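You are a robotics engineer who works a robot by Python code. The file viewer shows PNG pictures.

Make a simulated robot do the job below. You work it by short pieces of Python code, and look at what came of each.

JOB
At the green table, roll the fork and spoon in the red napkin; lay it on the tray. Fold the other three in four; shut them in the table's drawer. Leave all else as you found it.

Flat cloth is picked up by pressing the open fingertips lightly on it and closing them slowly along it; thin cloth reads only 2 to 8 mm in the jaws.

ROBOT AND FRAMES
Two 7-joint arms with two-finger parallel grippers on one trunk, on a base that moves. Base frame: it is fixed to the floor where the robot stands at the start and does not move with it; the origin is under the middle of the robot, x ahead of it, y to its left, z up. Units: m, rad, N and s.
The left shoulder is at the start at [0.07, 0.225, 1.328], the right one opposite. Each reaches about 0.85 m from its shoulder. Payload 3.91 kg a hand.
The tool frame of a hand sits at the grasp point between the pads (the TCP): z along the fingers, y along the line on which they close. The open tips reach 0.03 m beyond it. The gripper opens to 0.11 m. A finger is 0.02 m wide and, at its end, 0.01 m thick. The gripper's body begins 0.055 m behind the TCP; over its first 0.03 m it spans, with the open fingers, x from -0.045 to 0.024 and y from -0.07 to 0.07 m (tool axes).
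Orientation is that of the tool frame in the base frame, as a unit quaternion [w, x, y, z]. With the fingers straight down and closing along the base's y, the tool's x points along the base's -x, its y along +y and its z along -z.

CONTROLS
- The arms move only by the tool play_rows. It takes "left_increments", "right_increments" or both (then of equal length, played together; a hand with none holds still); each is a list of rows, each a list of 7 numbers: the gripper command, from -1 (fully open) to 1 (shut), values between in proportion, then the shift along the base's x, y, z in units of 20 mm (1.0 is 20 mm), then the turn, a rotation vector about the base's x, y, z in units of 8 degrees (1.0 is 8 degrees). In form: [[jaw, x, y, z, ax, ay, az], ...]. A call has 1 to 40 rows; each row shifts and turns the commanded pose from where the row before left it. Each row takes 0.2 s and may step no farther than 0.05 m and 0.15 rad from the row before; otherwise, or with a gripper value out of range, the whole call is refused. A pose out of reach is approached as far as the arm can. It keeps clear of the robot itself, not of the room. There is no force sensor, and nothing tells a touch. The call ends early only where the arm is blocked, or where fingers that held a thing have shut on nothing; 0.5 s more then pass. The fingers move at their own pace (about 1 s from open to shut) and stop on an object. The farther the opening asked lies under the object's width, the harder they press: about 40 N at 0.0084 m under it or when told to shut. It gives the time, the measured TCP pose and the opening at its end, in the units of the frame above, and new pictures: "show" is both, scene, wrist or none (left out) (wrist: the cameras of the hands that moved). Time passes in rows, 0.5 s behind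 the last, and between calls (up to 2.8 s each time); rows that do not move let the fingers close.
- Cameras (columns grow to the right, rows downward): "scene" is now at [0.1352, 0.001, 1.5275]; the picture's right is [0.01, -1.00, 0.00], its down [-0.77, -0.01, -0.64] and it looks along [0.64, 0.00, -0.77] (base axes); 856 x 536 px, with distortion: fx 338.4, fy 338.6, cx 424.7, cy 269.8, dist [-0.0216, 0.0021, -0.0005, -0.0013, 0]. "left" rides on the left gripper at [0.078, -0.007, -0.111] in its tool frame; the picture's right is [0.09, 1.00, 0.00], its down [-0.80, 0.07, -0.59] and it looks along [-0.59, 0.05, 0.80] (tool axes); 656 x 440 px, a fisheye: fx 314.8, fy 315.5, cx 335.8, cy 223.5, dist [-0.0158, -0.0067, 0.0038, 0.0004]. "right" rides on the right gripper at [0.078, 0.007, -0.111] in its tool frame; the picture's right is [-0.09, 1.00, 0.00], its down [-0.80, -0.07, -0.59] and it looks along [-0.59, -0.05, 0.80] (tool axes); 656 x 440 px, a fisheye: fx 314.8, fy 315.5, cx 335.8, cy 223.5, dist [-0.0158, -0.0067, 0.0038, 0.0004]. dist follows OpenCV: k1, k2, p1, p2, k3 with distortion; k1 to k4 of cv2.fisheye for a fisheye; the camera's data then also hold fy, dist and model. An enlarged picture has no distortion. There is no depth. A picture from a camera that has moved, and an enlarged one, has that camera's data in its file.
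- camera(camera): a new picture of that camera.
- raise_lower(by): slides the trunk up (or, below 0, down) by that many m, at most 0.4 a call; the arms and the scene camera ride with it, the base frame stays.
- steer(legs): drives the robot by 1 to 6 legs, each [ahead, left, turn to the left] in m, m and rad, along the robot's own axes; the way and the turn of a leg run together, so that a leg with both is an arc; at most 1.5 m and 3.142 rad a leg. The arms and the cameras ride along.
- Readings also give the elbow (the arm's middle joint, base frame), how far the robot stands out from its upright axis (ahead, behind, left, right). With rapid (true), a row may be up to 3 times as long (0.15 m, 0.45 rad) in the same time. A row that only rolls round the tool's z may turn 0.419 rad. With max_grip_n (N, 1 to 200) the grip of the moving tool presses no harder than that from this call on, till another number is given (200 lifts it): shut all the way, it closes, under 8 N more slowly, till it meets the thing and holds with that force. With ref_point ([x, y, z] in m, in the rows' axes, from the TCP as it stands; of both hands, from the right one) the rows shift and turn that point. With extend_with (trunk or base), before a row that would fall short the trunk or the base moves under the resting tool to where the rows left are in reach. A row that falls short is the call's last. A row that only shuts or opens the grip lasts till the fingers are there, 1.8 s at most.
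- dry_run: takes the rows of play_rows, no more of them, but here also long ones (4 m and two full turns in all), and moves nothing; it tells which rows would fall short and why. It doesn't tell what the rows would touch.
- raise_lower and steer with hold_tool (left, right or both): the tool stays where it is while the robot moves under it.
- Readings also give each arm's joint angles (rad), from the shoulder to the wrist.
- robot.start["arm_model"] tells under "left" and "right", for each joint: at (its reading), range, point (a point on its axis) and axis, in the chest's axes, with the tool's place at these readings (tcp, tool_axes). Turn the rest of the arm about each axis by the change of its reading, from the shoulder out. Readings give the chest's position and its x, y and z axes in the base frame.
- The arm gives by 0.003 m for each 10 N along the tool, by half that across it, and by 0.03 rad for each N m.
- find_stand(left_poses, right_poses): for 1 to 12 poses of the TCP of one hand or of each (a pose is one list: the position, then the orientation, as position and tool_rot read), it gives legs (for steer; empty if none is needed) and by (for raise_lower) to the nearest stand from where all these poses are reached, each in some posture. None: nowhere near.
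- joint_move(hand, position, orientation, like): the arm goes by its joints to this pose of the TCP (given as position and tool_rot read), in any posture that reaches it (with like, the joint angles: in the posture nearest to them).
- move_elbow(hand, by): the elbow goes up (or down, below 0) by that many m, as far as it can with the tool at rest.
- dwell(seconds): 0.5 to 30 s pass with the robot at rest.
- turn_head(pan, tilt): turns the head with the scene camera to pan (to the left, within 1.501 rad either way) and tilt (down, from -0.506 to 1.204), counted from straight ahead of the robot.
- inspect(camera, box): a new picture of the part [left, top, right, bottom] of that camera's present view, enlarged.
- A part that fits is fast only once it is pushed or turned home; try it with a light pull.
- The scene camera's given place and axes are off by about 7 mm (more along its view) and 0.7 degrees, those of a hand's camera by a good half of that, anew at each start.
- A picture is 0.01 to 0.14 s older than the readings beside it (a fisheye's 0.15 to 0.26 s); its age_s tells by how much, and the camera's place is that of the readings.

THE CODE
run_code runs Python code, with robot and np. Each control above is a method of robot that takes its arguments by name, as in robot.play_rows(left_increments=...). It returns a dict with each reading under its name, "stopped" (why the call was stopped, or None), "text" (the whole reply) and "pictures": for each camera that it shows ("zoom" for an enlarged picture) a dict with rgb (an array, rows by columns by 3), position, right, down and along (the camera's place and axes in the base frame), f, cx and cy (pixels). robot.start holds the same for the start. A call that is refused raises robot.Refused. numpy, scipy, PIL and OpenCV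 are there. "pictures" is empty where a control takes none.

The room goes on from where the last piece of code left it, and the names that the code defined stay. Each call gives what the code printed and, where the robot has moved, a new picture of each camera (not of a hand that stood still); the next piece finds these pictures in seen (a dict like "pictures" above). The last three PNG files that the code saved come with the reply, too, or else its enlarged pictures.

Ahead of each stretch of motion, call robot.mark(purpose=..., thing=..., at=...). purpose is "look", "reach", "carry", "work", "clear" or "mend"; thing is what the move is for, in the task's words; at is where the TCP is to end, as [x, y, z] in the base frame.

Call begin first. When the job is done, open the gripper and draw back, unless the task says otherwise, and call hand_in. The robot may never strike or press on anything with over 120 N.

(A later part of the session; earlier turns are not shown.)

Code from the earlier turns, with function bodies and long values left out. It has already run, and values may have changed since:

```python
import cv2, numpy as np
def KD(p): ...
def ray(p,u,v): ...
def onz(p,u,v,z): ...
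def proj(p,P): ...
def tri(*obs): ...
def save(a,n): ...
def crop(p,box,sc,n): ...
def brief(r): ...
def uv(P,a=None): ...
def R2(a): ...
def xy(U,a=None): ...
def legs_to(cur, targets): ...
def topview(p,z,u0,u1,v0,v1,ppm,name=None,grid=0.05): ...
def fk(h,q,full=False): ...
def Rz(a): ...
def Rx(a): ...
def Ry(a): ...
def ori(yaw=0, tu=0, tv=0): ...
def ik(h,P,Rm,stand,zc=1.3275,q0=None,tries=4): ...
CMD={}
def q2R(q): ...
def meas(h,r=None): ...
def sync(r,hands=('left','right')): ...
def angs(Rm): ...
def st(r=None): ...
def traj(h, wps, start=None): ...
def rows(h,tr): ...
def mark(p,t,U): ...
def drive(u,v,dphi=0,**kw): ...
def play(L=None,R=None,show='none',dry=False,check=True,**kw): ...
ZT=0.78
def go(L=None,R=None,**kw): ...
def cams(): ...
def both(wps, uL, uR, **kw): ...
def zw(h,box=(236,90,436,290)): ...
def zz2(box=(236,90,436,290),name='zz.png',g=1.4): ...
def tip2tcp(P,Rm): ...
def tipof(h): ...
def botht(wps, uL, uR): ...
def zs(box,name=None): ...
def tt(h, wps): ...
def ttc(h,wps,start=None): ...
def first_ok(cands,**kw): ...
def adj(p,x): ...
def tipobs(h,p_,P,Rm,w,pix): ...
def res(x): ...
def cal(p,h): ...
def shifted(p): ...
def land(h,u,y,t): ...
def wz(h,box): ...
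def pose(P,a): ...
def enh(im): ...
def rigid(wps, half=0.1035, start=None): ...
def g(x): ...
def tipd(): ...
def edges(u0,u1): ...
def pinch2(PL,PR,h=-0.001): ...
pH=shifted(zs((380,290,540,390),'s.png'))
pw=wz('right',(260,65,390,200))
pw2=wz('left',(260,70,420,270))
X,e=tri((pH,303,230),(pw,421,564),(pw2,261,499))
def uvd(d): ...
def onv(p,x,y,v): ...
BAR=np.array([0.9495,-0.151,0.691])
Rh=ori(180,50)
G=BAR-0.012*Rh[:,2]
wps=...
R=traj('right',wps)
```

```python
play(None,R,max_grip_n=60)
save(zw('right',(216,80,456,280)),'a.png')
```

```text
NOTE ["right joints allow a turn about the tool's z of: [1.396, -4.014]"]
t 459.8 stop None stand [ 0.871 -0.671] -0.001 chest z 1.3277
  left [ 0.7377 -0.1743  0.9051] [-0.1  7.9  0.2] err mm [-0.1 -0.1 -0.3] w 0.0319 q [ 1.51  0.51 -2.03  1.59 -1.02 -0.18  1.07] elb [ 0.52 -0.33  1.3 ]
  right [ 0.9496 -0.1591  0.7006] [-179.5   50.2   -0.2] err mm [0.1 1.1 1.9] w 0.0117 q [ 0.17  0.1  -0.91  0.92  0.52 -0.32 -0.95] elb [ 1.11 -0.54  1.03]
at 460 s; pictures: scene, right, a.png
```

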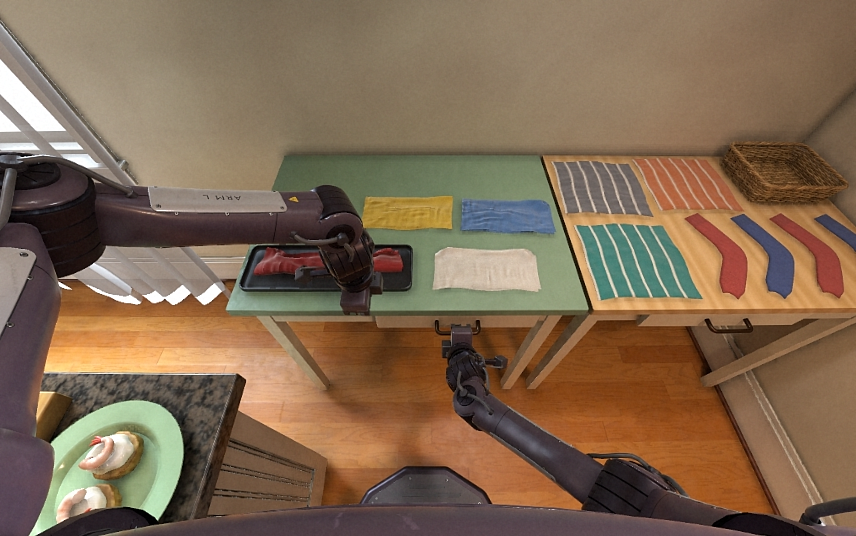

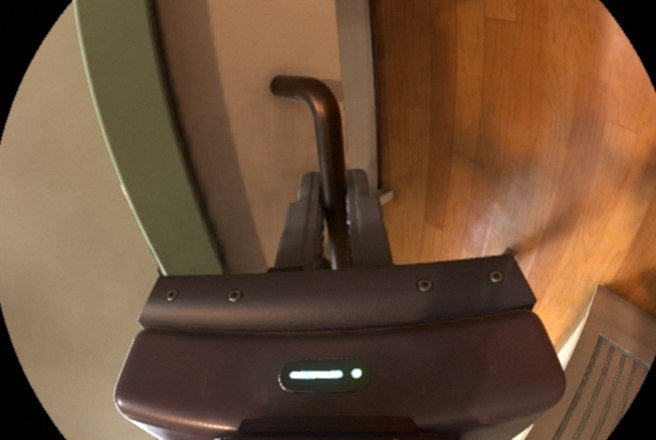

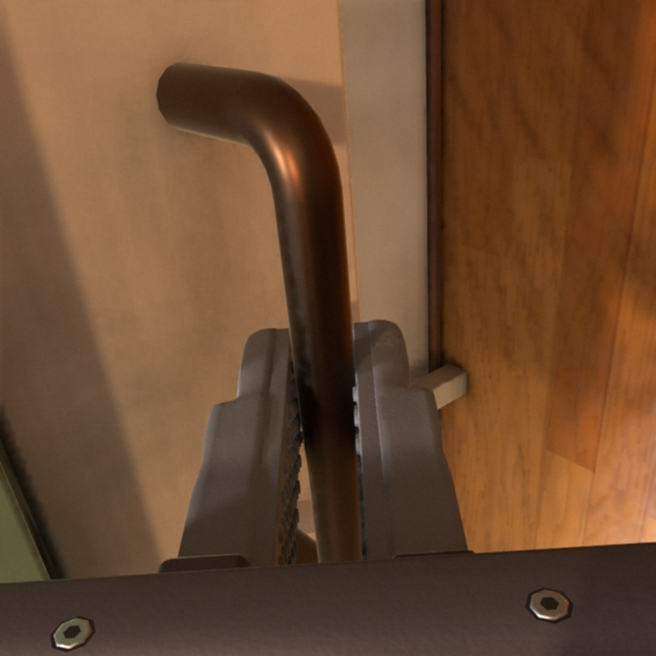

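```python
mark('work',"the table's drawer: pull open",G+[0,-0.26,0])
G1=G+[0,0,0.0012];DD=np.array([0.007,-1,0])
go(None,traj('right',[(3,G1+0.012*DD,None,None),(10,G1+0.18*DD,None,None)]))
pD=shifted(zs((340,290,570,434),'s.png'))
```

```text
right rows 13 max step 0.0258 0.0
every row is in reach
NOTE ["right joints allow a turn about the tool's z of: [2.443, -3.316]"]
t 462.8 stop None stand [ 0.871 -0.671] -0.001 chest z 1.3277
  left [ 0.7379 -0.1744  0.9054] [-0.1  7.9  0.2] err mm [ 0.1 -0.2  0. ] w 0.0319 q [ 1.52  0.51 -2.03  1.59 -1.02 -0.18  1.07] elb [ 0.52 -0.33  1.3 ]
  right [ 0.9517 -0.3361  0.7007] [-179.4   50.4   -0. ] err mm [0.9 4.1 0.8] w 0.0117 q [-0.2   0.26 -1.04  1.27  0.82 -0.27 -1.04] elb [ 1.16 -0.65  1.04]
at 463 s; pictures: scene, right, s.png
```

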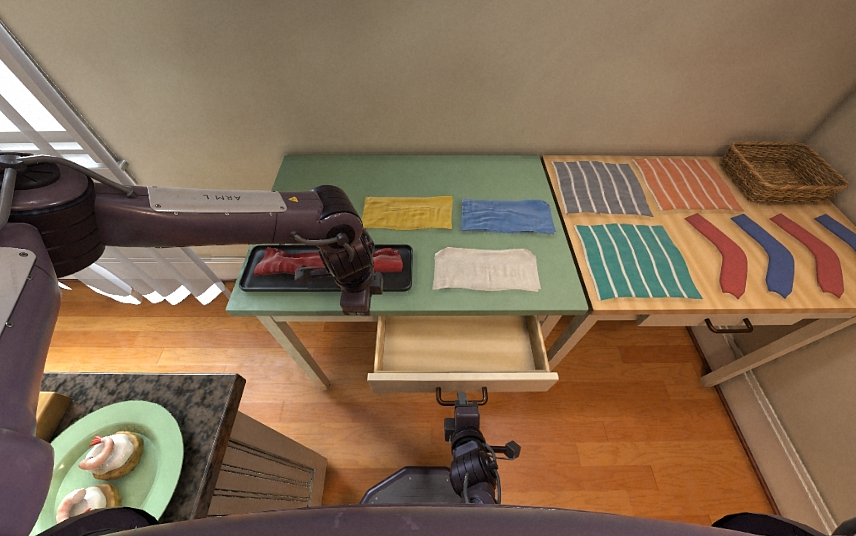

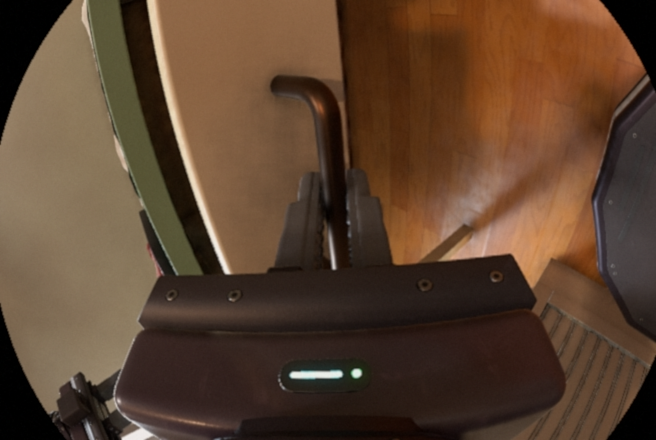

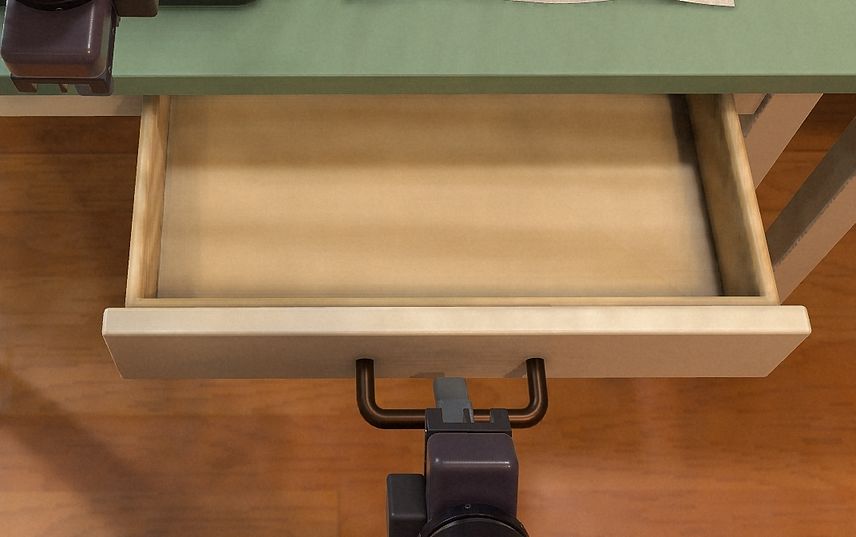

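```python
r=go(None,traj('right',[(3,G1+0.215*DD,None,None)]))
e=(meas('right')[0]-CMD['right'][0])[1];print(e)
if e<0.0065:
    r=go(None,traj('right',[(3,G1+0.24*DD,None,None)]))
pD=shifted(zs((340,300,580,450),'s.png'))
```

```text
right rows 3 max step 0.0117 0.0
every row is in reach
NOTE ["right joints allow a turn about the tool's z of: [2.618, -2.967]"]
t 463.8 stop None stand [ 0.871 -0.671] -0.001 chest z 1.3277
  left [ 0.7378 -0.1739  0.9051] [-0.1  7.9  0.2] err mm [ 0.   0.3 -0.3] w 0.0319 q [ 1.52  0.51 -2.03  1.59 -1.02 -0.18  1.07] elb [ 0.52 -0.33  1.3 ]
  right [ 0.9521 -0.37    0.7007] [-179.4   50.5   -0. ] err mm [1.1 5.2 0.8] w 0.0117 q [-0.26  0.28 -1.07  1.3   0.87 -0.24 -1.05] elb [ 1.16 -0.67  1.04]
0.005190863774525933
right rows 3 max step 0.0083 0.0
every row is in reach
NOTE ["right joints allow a turn about the tool's z of: [2.793, -2.967]"]
t 464.7 stop None stand [ 0.871 -0.671] -0.001 chest z 1.3277
  left [ 0.7378 -0.1738  0.905 ] [-0.1  7.9  0.2] err mm [ 0.   0.4 -0.4] w 0.0319 q [ 1.51  0.51 -2.03  1.59 -1.02 -0.18  1.07] elb [ 0.52 -0.33  1.3 ]
  right [ 0.9525 -0.3947  0.7007] [-179.4   50.5   -0. ] err mm [1.3 5.5 0.8] w 0.0117 q [-0.31  0.28 -1.08  1.31  0.91 -0.21 -1.06] elb [ 1.16 -0.68  1.05]
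at 465 s; pictures: scene, right, s.png
```

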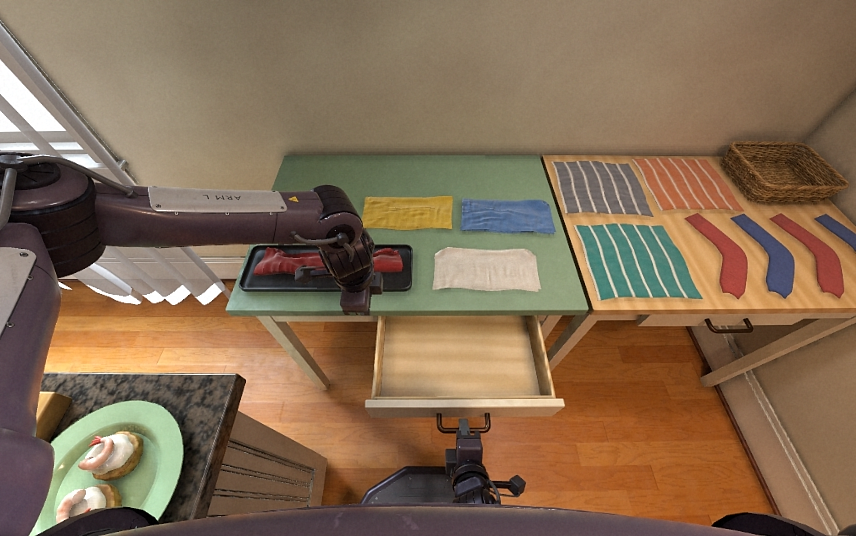

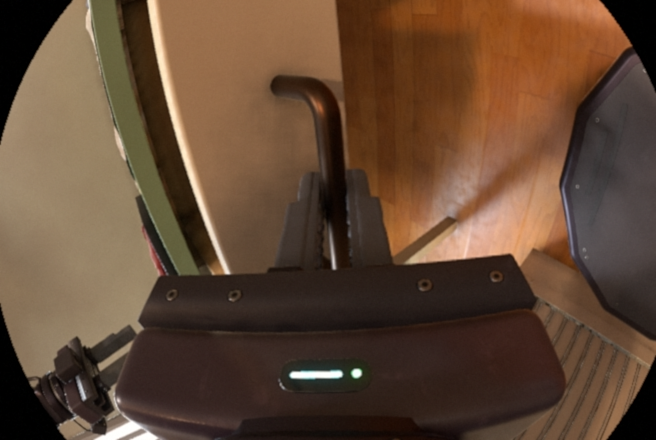

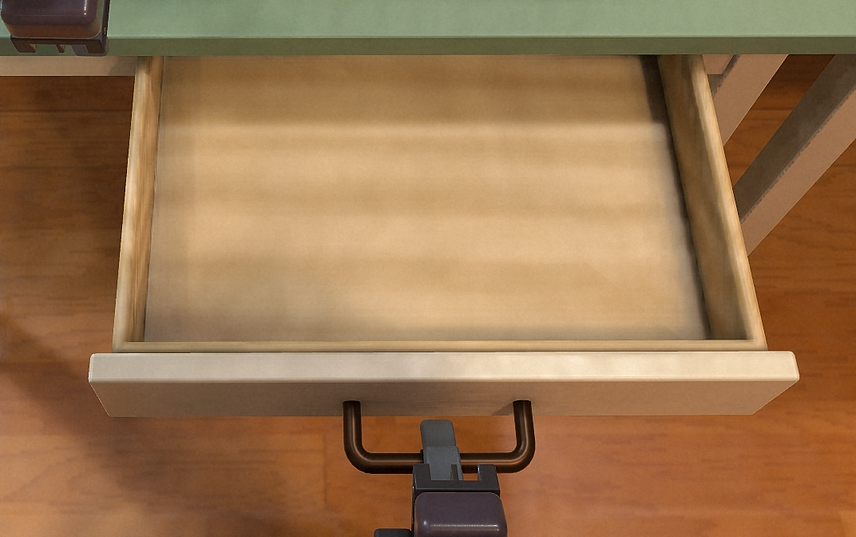

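```python
for dd in (0.255,0.27,0.285):
    r=go(None,traj('right',[(2,G1+dd*DD,None,None)]))
    e=(meas('right')[0]-CMD['right'][0])[1];print(dd,e)
    if e>0.008: break
pD=shifted(zs((340,300,590,456),'s.png'))
```

```text
right rows 2 max step 0.0075 0.0
every row is in reach
NOTE ["right joints allow a turn about the tool's z of: [2.967, -2.793]"]
t 465.5 stop None stand [ 0.871 -0.671] -0.001 chest z 1.3277
  left [ 0.7378 -0.174   0.9051] [-0.1  7.9  0.2] err mm [ 0.   0.2 -0.3] w 0.0319 q [ 1.51  0.51 -2.03  1.59 -1.02 -0.18  1.07] elb [ 0.52 -0.33  1.3 ]
  right [ 0.9526 -0.4103  0.7007] [-179.4   50.5   -0.2] err mm [1.3 4.9 0.8] w 0.0117 q [-0.33  0.28 -1.09  1.31  0.93 -0.19 -1.06] elb [ 1.16 -0.69  1.05]
0.255 0.004941446788494175
right rows 2 max step 0.0075 0.0
every row is in reach
NOTE ["right joints allow a turn about the tool's z of: [3.142, -2.793]"]
t 466.3 stop None stand [ 0.871 -0.671] -0.001 chest z 1.3277
  left [ 0.738  -0.1743  0.9052] [-0.1  7.9  0.2] err mm [ 0.2 -0.1 -0.2] w 0.0319 q [ 1.51  0.51 -2.03  1.59 -1.02 -0.18  1.07] elb [ 0.52 -0.33  1.3 ]
  right [ 0.9528 -0.4252  0.7007] [-179.4   50.5   -0.2] err mm [1.4 4.9 0.8] w 0.0117 q [-0.36  0.29 -1.1   1.31  0.96 -0.17 -1.06] elb [ 1.16 -0.7   1.05]
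0.27 0.00494616791755198
right rows 2 max step 0.0075 0.0
every row is in reach
NOTE ["right joints allow a turn about the tool's z of: [3.142, -2.618]"]
t 467.0 stop None stand [ 0.871 -0.671] -0.001 chest z 1.3277
  left [ 0.7379 -0.1741  0.9051] [-0.1  7.9  0.2] err mm [ 0.1  0.1 -0.3] w 0.0319 q [ 1.51  0.51 -2.03  1.59 -1.02 -0.18  1.07] elb [ 0.52 -0.33  1.3 ]
  right [ 0.953  -0.4401  0.7007] [-179.4   50.5   -0.2] err mm [1.5 5.1 0.8] w 0.0117 q [-0.38  0.29 -1.11  1.31  0.98 -0.15 -1.05] elb [ 1.16 -0.7   1.05]
0.285 0.005050389463137572
at 467 s; pictures: scene, right, s.png
```

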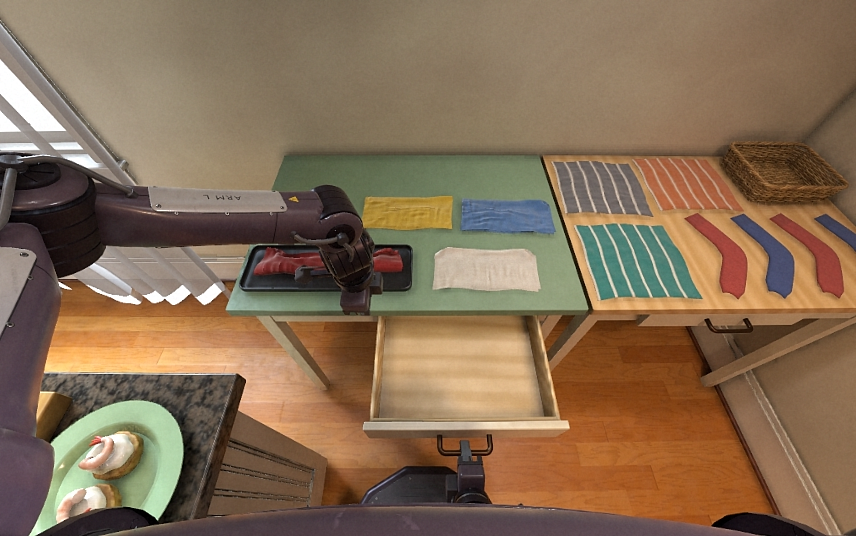

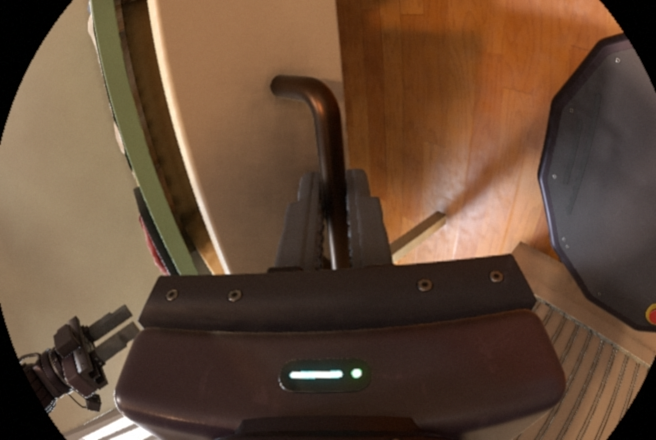

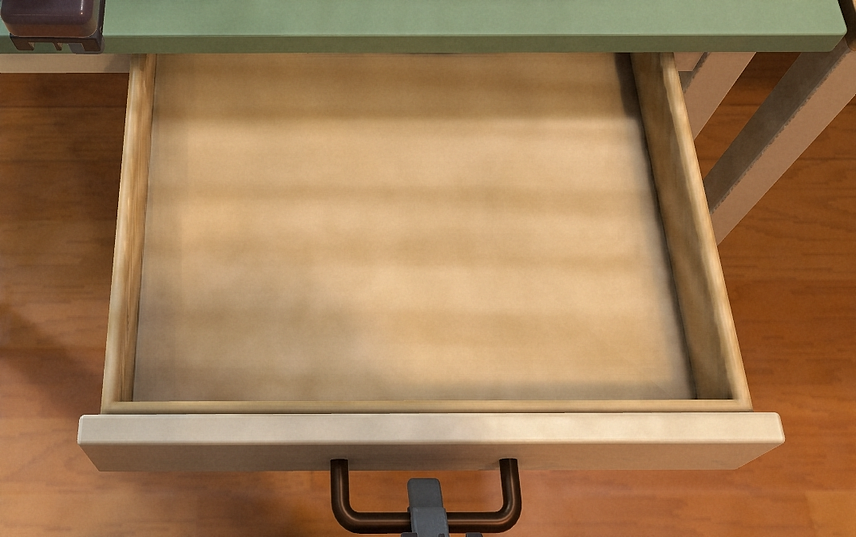

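```python
def onu(p,x,y,u):
    o,d=ray(p,x,y);o=uv(o);d=uv(d);return o+d*(u-o[0])/d[0]
print('root',onv(pD,339,462,-0.395),onv(pD,509,461,-0.395))
T_=onv(pD,430,444,-0.395);print('panel top front',T_,'bottom',onv(pD,430,470,-0.395))
print('panel corners',uv(onz(pD,79,444,T_[2])),uv(onz(pD,784,442,T_[2])),'back',uv(onz(pD,430,414,T_[2])))
for zt in (0.72,0.73,0.74):
    a=uv(onz(pD,733,399,zt));b=uv(onz(pD,660,54,zt));c=uv(onz(pD,120,401,zt));d_=uv(onz(pD,751,409,zt))
    print(zt,'inner R front',a.round(4),'inner R back',b.round(4),'inner L',c.round(4),'outer R',d_.round(4),'floor R',onu(pD,697,398,a[0]).round(4),onu(pD,631,55,b[0]).round(4),'floor L',onu(pD,133,400,c[0]).round(4))
pw2=wz('left',(100,0,420,280));save(np.clip(pw2['rgb'].astype(float)*1.3,0,255),'b.png')
```

```text
root [ 0.8984 -0.395   0.6787] [ 1.0089 -0.395   0.6891]
panel top front [ 0.9521 -0.395   0.7436] bottom [ 0.961  -0.395   0.6522]
panel corners [ 0.7364 -0.3972  0.7436] [ 1.1695 -0.3917  0.7436] back [ 0.9531 -0.3779  0.7436]
0.72 inner R front [ 1.1519 -0.3622  0.72  ] inner R back [ 1.1491 -0.1128  0.72  ] inner L [ 0.7559 -0.3673  0.72  ] outer R [ 1.1622 -0.3681  0.72  ] floor R [ 1.1519 -0.3468  0.6496] [ 1.1491 -0.0774  0.6509] floor L [ 0.7559 -0.3535  0.6568]
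0.73 inner R front [ 1.1484 -0.3643  0.73  ] inner R back [ 1.1456 -0.118   0.73  ] inner L [ 0.7573 -0.3694  0.73  ] outer R [ 1.1585 -0.3702  0.73  ] floor R [ 1.1484 -0.3491  0.6605] [ 1.1456 -0.0831  0.6618] floor L [ 0.7573 -0.3557  0.6676]
0.74 inner R front [ 1.1448 -0.3665  0.74  ] inner R back [ 1.1421 -0.1233  0.74  ] inner L [ 0.7587 -0.3715  0.74  ] outer R [ 1.1548 -0.3722  0.74  ] floor R [ 1.1448 -0.3514  0.6714] [ 1.1421 -0.0889  0.6726] floor L [ 0.7587 -0.358   0.6784]
at 467 s; pictures: b.png
```

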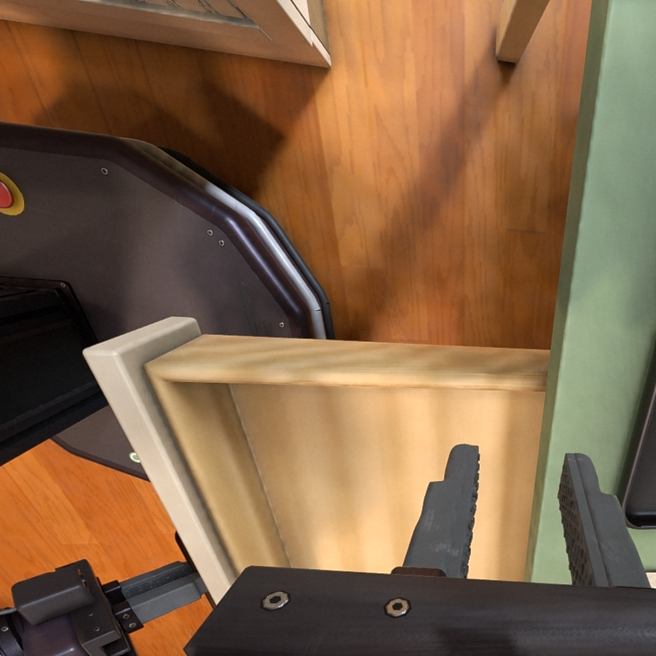

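```python
X,e=tri((pD,120,401),(pw2,162,380));Ci=uv(X);print('inner corner',Ci,e)
X,e=tri((pD,79,444),(pw2,84,351));print('panel corner',uv(X),e)
X,e=tri((pD,103,412),(pw2,146,363));print('outer corner',uv(X),e)
for px in ((231,388),(289,565)): print('floor',onv(pw2,*px,Ci[1]))
for px in ((200,335),(540,349)): print('outer bottom',onu(pw2,*px,Ci[0]-0.01))
```

```text
inner corner [ 0.7565 -0.3711  0.7341] [0.0016, 0.0016]
panel corner [ 0.7367 -0.3976  0.7459] [0.0001, 0.0001]
outer corner [ 0.7466 -0.3771  0.7327] [0.0011, 0.0011]
floor [ 0.785  -0.3711  0.6583]
floor [ 0.9773 -0.3711  0.6581]
outer bottom [ 0.7465 -0.3818  0.6557]
outer bottom [ 0.7465 -0.1161  0.6343]
at 467 s; pictures: none, as the robot has not moved
```

```python
ZF=0.659
Pn=meas('right')[0]
mark('clear',"the table's drawer handle",(1.0,-0.30,0.90))
wps=[(1,Pn,None,None),(1,None,None,0.034),(3,Pn-0.038*Rh[:,2],Rh,0.034),(4,(0.965,-0.455,0.82),ori(172,40),0.034),(7,(0.99,-0.31,0.885),ori(130,28),0.032)]
R=traj('right',wps)
L=tt('left',[(5,None,None,None),(11,(0.79,-0.13,0.085),(-60,4),0.032)])
d=play(L,R,dry=True)
for stand in [(1.03,-0.51,0)]:
    for h,P,a in (('left',(1.023,0.047,0.0),(-90,-4)),('right',(1.023,-0.063,0.004),(90,20)),('left',(0.985,-0.15,0.03),(0,0,-8)),('right',(1.095,-0.15,0.03),(180,0,8)),('left',(0.985,-0.285,-0.113),(0,12,-8)),('right',(1.095,-0.285,-0.113),(180,12,8))):
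        Rm=ori(*a);print(h,P,ik(h,tip2tcp((P[0],P[1],ZT+P[2]),Rm),Rm,stand))
```

```text
left rows 16 max step 0.0102 0.095
right rows 16 max step 0.0309 0.109
every row is in reach
left (1.023, 0.047, 0.0) (np.float64(0.0), array([ 0.83, -0.2 , -0.45,  0.38, -0.69, -1.2 , -2.06]), array([ 0.87, -0.21,  1.14]))
right (1.023, -0.063, 0.004) (np.float64(0.0), array([ 0.08,  0.04, -0.83,  1.48,  0.52, -1.23,  0.33]), array([ 1.25, -0.4 ,  1.03]))
left (0.985, -0.15, 0.03) (np.float64(0.0), array([-0.19, -0.1 , -0.22,  1.76, -0.67, -1.57, -0.7 ]), array([ 0.84, -0.48,  1.03]))
right (1.095, -0.15, 0.03) (np.float64(0.0), array([-0.21, -0.12, -0.15,  1.78, -0.69, -1.58, -0.75]), array([ 1.22, -0.48,  1.03]))
left (0.985, -0.285, -0.113) (np.float64(0.0), array([-0.18,  0.49, -1.06,  1.62,  0.1 , -0.89, -0.53]), array([ 0.68, -0.48,  1.06]))
right (1.095, -0.285, -0.113) (np.float64(0.0), array([-0.22,  0.53, -1.01,  1.65,  0.07, -0.87, -0.54]), array([ 1.39, -0.49,  1.06]))
at 467 s; pictures: scene
```

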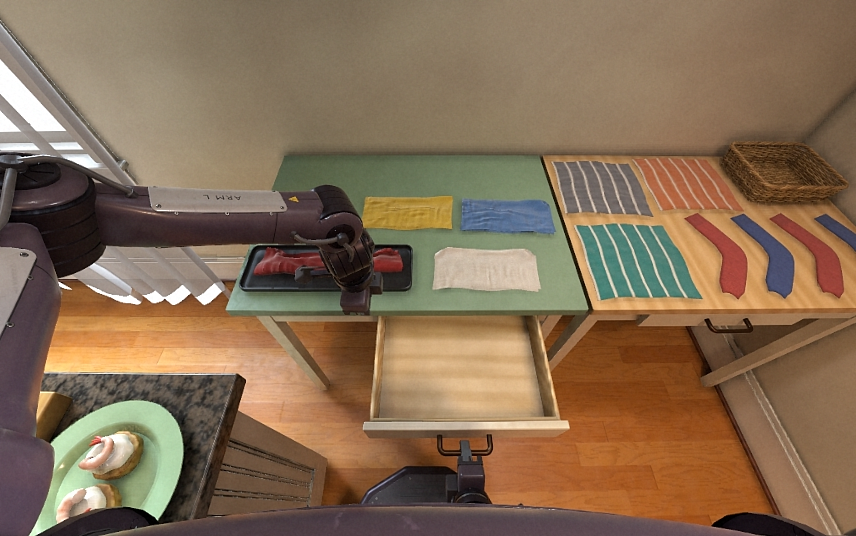

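```python
play(L,R)
mark('reach','white napkin: middles of its long edges',(1.023,0.047,0.81))
r=drive(1.04,-0.485,0.0)
L=tt('left',[(7,(1.023,0.047,0.04),(-90,-2),0.032)])
R=tt('right',[(7,(1.023,-0.075,0.035),(90,20),0.032)])
go(L,R)
def edges2(uc,vn,vf):
    global pN,pFa
    pN=wz('right',(106,0,566,300));pFa=wz('left',(106,0,566,300))
    a=topview(pN,ZT+0.001,uc-0.16,uc+0.16,vn-0.02,vn+0.05,4000,None,0.01);b=topview(pFa,ZT+0.004,uc-0.16,uc+0.16,vf-0.06,vf+0.02,4000,None,0.01)
    save(np.clip(np.vstack([b,a]).astype(float)*1.2,0,255),'a.png')
edges2(1.023,-0.074,0.058)
```

```text
NOTE ["left joints allow a turn about the tool's z of: [3.316, -3.316]", "right joints allow a turn about the tool's z of: [0.873, -5.585]"]
t 471.8 stop None stand [ 0.871 -0.671] -0.001 chest z 1.3277
  left [ 0.7907 -0.1298  0.8939] [-59.9   3.9   0.2] err mm [ 0.7  2.3 -1. ] w 0.0319 q [ 1.57  0.19 -2.21  1.26 -0.93  0.12  0.09] elb [ 0.61 -0.31  1.32]
  right [ 0.9898 -0.3078  0.884 ] [130.3  28.1   0.3] err mm [-0.2  2.2 -1. ] w 0.0337 q [-0.38  0.25 -0.64  2.1   0.82 -1.11 -0.86] elb [ 1.16 -0.7   1.05]
t 474.2 stop None stand [ 1.037 -0.487] 0.006 chest z 1.3277
  left [0.9565 0.0552 0.8939] [-59.8   3.9   0.2] err mm [0. 0. 0.] w 0.0319 q [ 1.57  0.19 -2.21  1.26 -0.93  0.12  0.09] elb [ 0.77 -0.12  1.32]
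  right [ 1.1564 -0.1224  0.884 ] [130.4  28.1   0.3] err mm [0. 0. 0.] w 0.0337 q [-0.38  0.25 -0.64  2.1   0.83 -1.11 -0.87] elb [ 1.33 -0.51  1.05]
left rows 7 max step 0.0114 0.077
right rows 7 max step 0.0206 0.103
every row is in reach
NOTE ["left joints allow a turn about the tool's z of: [2.793, -5.236]", "right joints allow a turn about the tool's z of: [0.175, -6.283]"]
t 476.7 stop None stand [ 1.037 -0.487] 0.006 chest z 1.3284
  left [1.023  0.0481 0.85  ] [-89.9  -2.1  -0.1] err mm [0.  0.1 0. ] w 0.0319 q [ 1.39 -0.07 -2.19  0.86 -1.    0.26 -0.51] elb [ 0.85 -0.13  1.26]
  right [ 1.0228 -0.0857  0.8432] [89.9 20.   0.1] err mm [-0.2 -0.5  0. ] w 0.0337 q [-0.01 -0.06 -0.88  1.58  1.07 -1.21 -0.19] elb [ 1.23 -0.41  1.03]
at 477 s; pictures: scene, right, left, a.png
```

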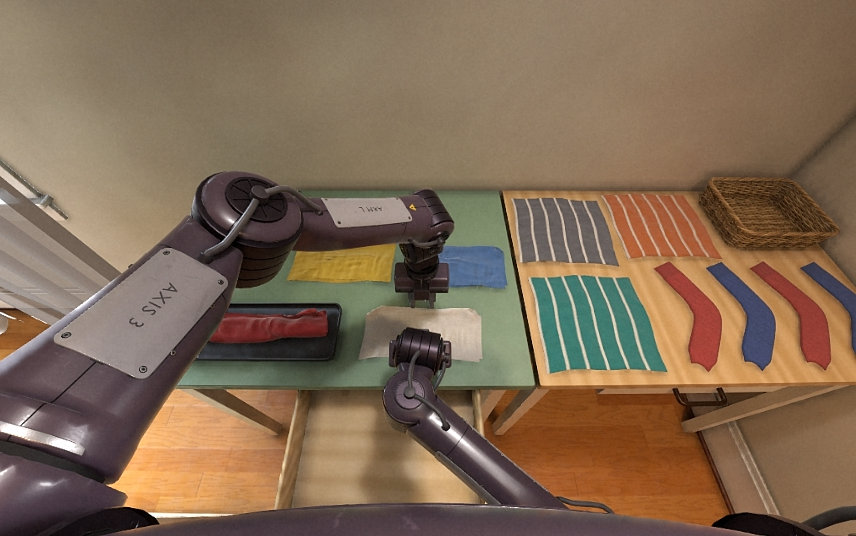

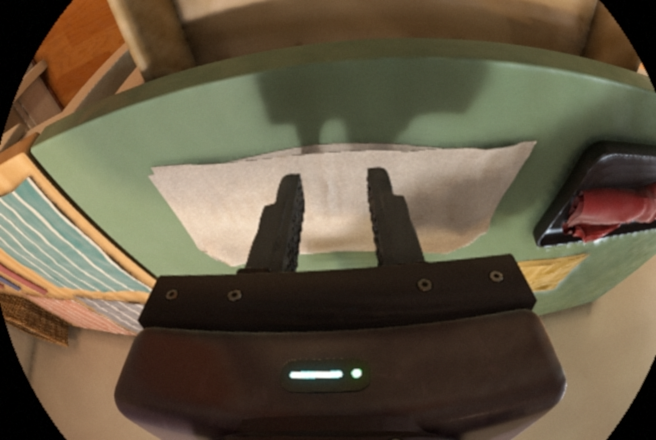

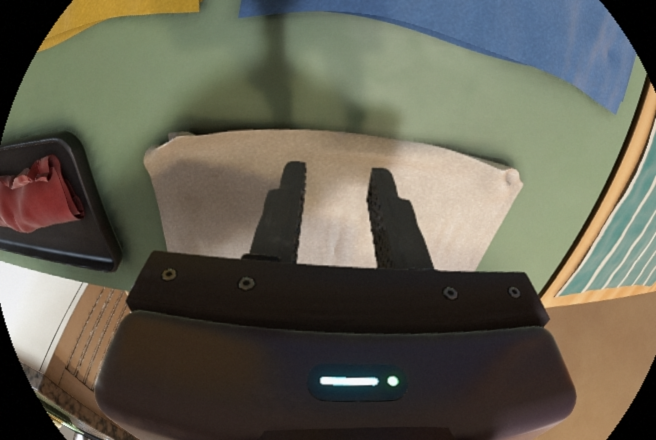

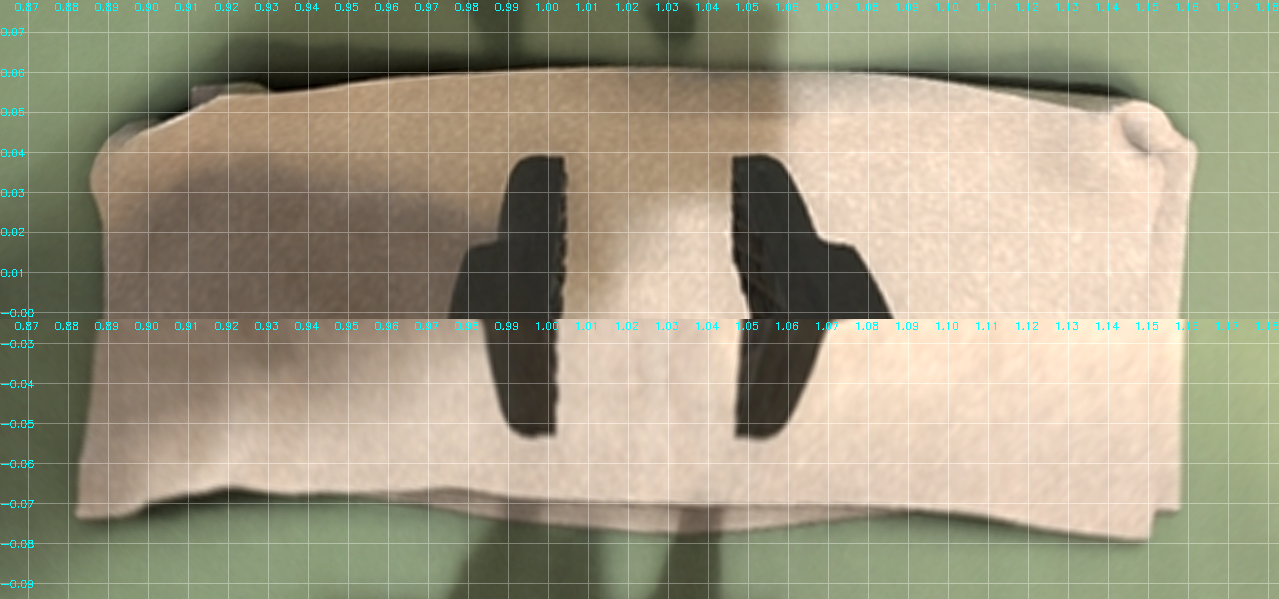

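```python
def pinch3(PF_,PN_,tf,tn,bite=0.032,press=0.0022,yaw=0):
    hf=0.0017+0.01*abs(np.sin(np.radians(tf)))-press;hn=0.00085+0.01*np.sin(np.radians(tn))-press
    L=tt('left',[(3,(*PF_,hf+0.014),(-90+yaw,tf),bite),(3,(*PF_,hf),None,bite),(1,None,None,None),(8,None,None,0.0),(2,None,None,0.0)])
    R=tt('right',[(3,(*PN_,hn+0.012),(90+yaw,tn),bite),(3,(*PN_,hn),None,bite),(1,None,None,None),(8,None,None,0.0),(2,None,None,0.0)])
    return go(L,R,max_grip_n=40)
pinch3((1.0235,0.050),(1.0205,-0.0644),-2,20)
zz2()
```

```text
left rows 17 max step 0.0103 0.0
right rows 17 max step 0.0096 0.0
every row is in reach
NOTE ["left joints allow a turn about the tool's z of: [2.618, -5.411]", "right joints allow a turn about the tool's z of: [0.0, -6.283]"]
t 487.4 stop None stand [ 1.037 -0.487] 0.006 chest z 1.3274
  left [1.0236 0.0519 0.8116] [-90.1  -1.9   0. ] err mm [0.1 0.8 1.8] w 0.0 q [ 1.27 -0.15 -2.21  0.65 -0.98  0.28 -0.6 ] elb [ 0.88 -0.14  1.23]
  right [ 1.0195 -0.075   0.8125] [89.9 20.2 -0.1] err mm [-1.  -0.3  2.2] w 0.0 q [-0.04 -0.12 -0.78  1.48  0.9  -1.1  -0.13] elb [ 1.21 -0.42  1.03]
at 487 s; pictures: scene, right, left, zz.png
```

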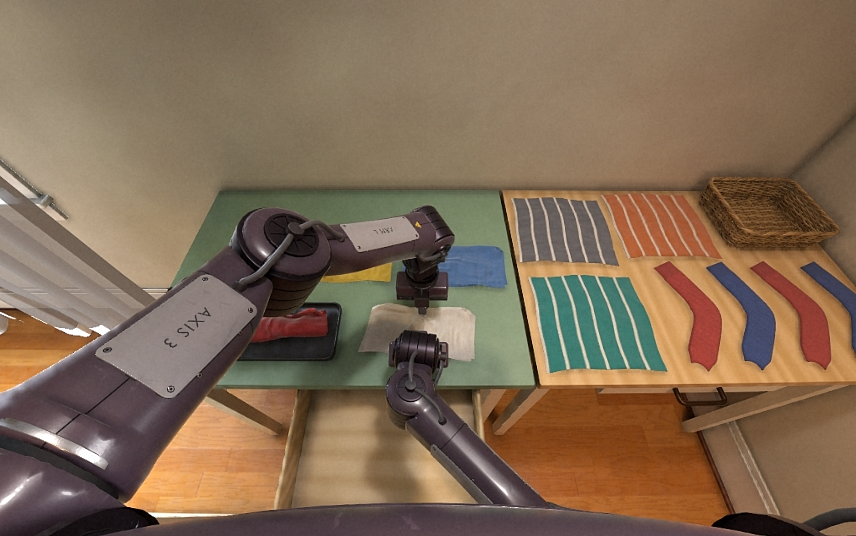

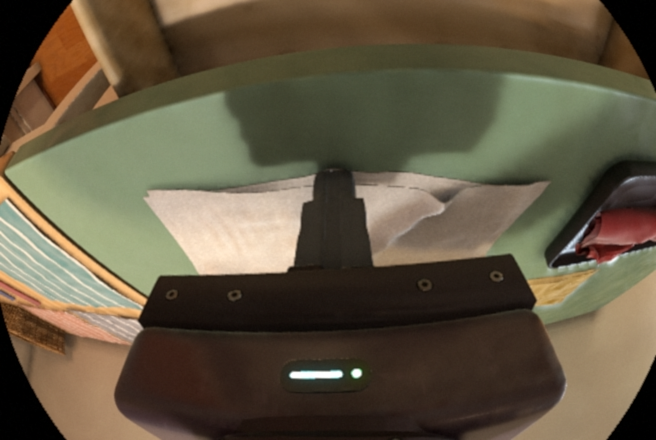

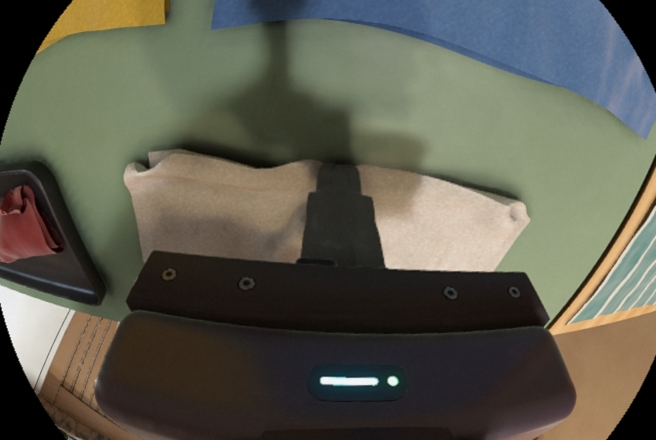

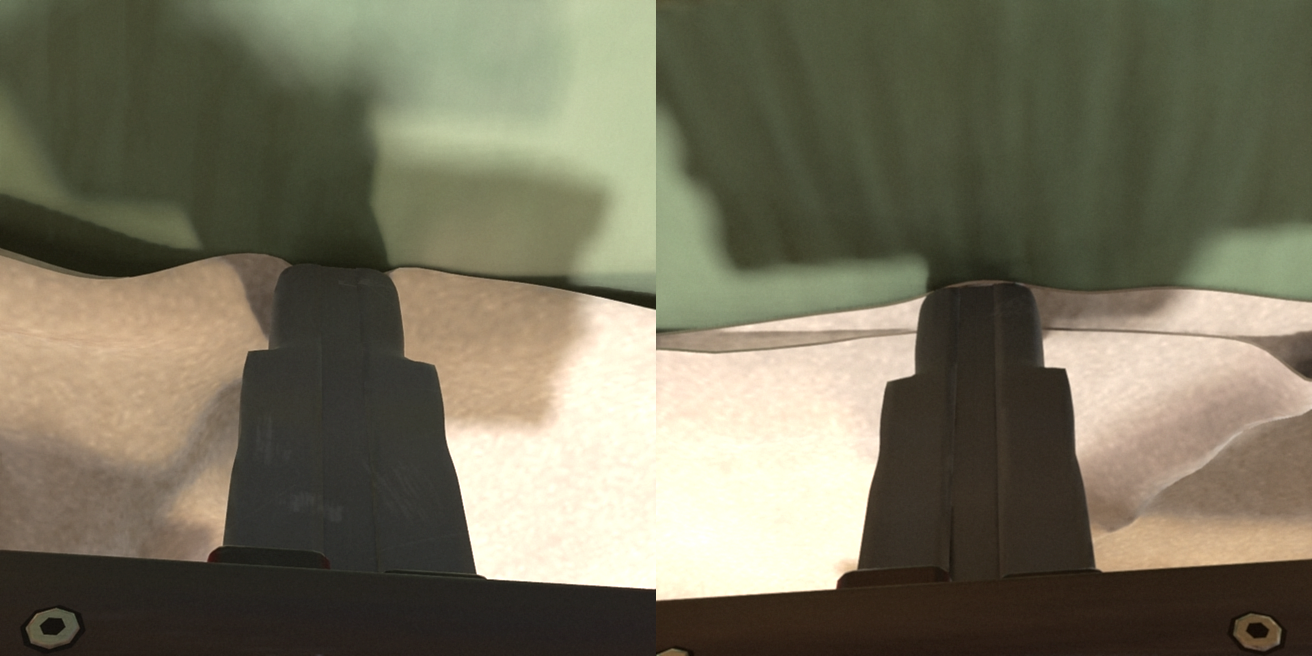

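```python
edges2(1.023,-0.074,0.058)
p=zs((340,285,500,385),'s.png')
save(np.hstack([pFa['rgb'],pN['rgb'][::-1,::-1]]),'b.png')
```

```text
at 487 s; pictures: a.png, s.png, b.png
```

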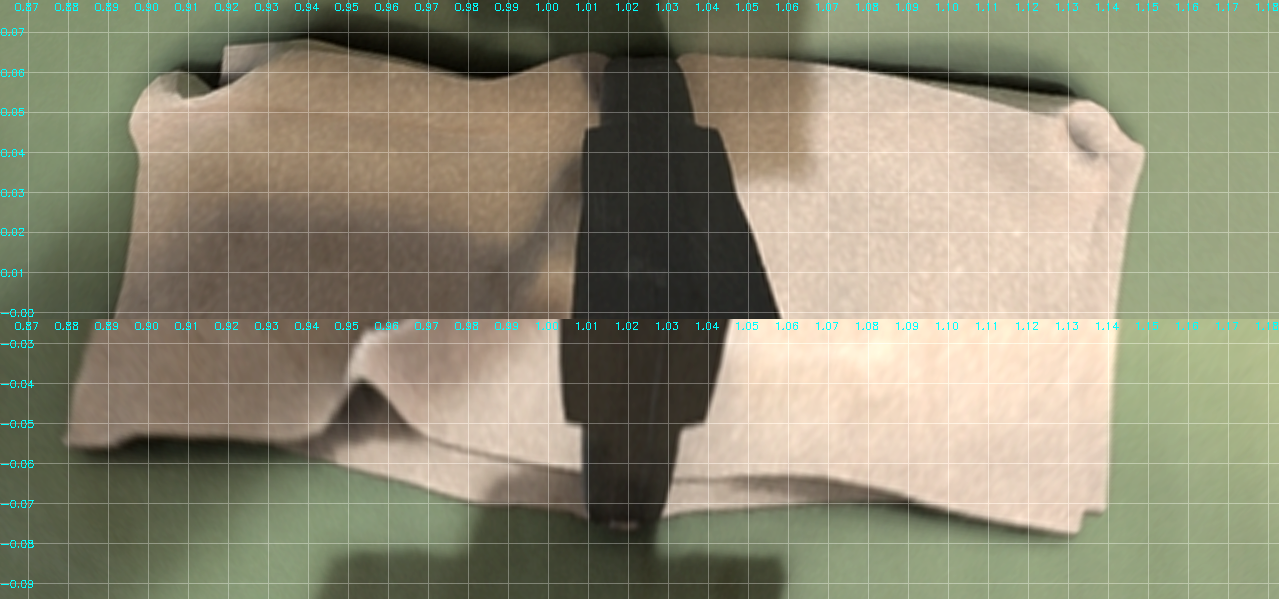

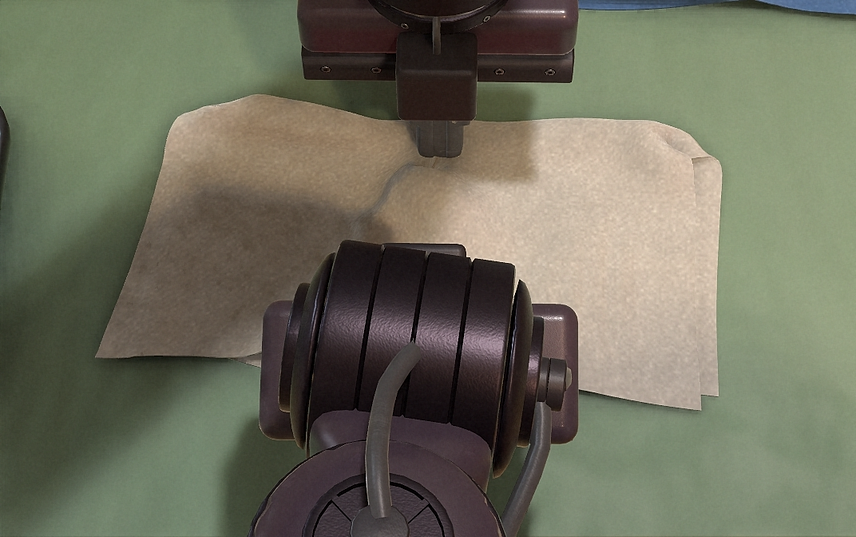

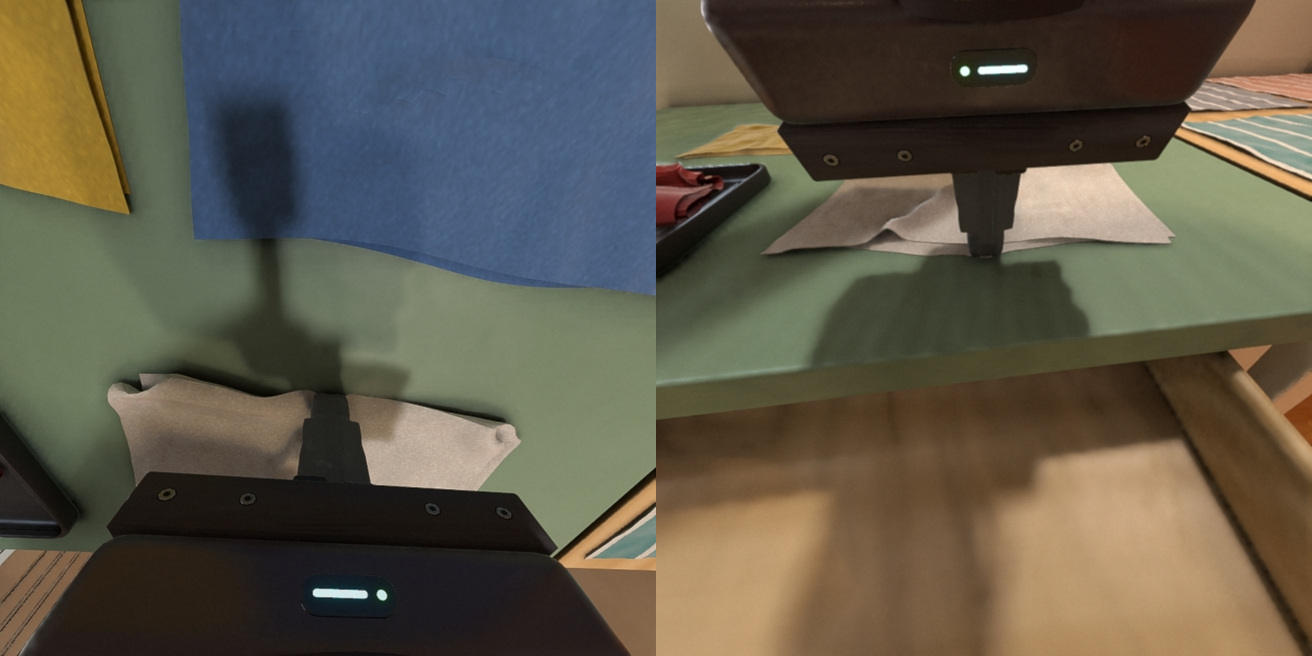

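```python
p=zs((395,295,445,326));a=p['rgb']
b=zw('left',(290,135,390,202))
save(np.clip(a.astype(float)*1.3,0,255),'a.png');save(np.clip(b.astype(float)*1.5,0,255),'b.png')
```

```text
at 487 s; pictures: a.png, b.png
```

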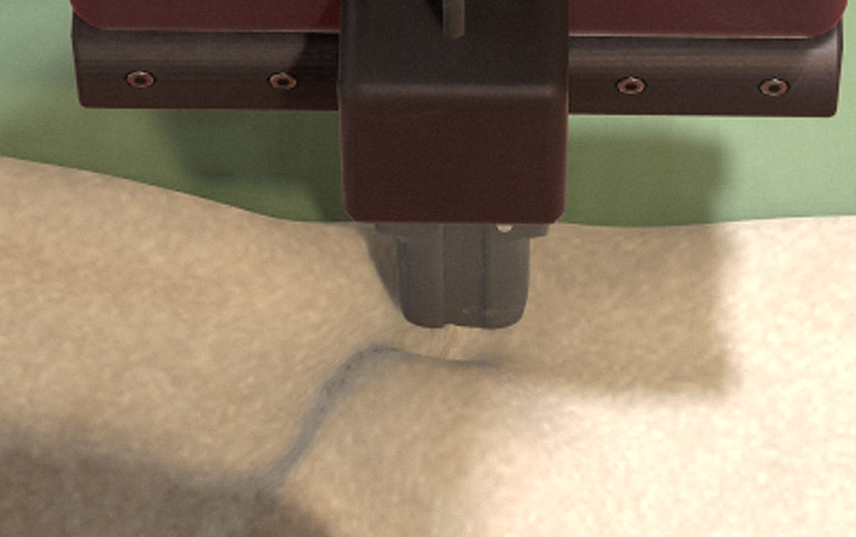

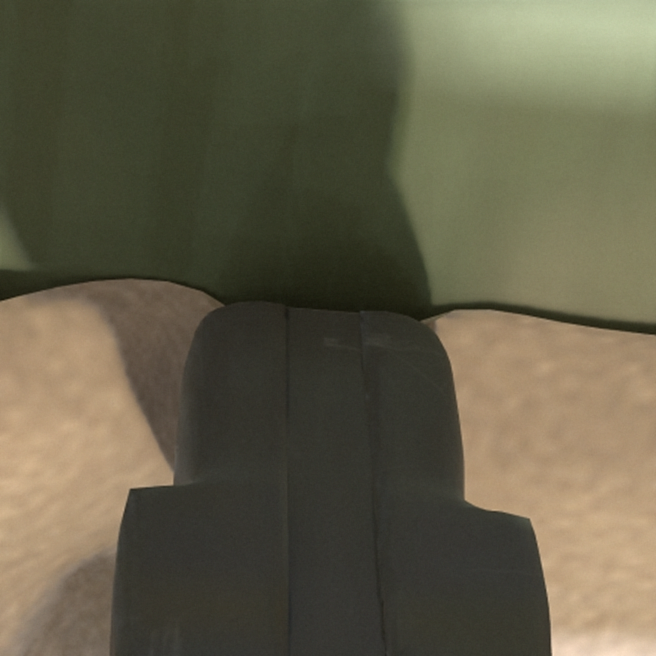

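```python
mark('mend','white napkin: both pinches took nothing',(1.02,0.045,0.83))
L=tt('left',[(2,None,None,0.026),(3,(1.0235,0.048,0.025),None,0.04)])
R=tt('right',[(2,(1.0205,-0.068,0.018),None,0.0),(3,(1.012,-0.075,0.028),(90,26),0.04)])
go(L,R)
edges2(1.023,-0.074,0.058)
p=zs((340,285,500,385),'s.png')
```

```text
left rows 5 max step 0.0125 0.0
right rows 5 max step 0.0095 0.035
every row is in reach
NOTE ["left joints allow a turn about the tool's z of: [2.793, -5.411]", "right joints allow a turn about the tool's z of: [0.175, -6.283]"]
t 489.4 stop None stand [ 1.037 -0.487] 0.006 chest z 1.3274
  left [1.0239 0.0477 0.8345] [-90.2  -2.   -0.1] err mm [ 0.4 -1.3 -0.5] w 0.0403 q [ 1.34 -0.09 -2.16  0.79 -1.01  0.23 -0.56] elb [ 0.86 -0.13  1.25]
  right [ 1.012  -0.088   0.8356] [89.9 25.8  0.1] err mm [-0.   0.2  0.6] w 0.04 q [-0.07 -0.07 -0.9   1.57  1.02 -1.04 -0.14] elb [ 1.23 -0.43  1.03]
at 489 s; pictures: scene, right, left, a.png, s.png
```

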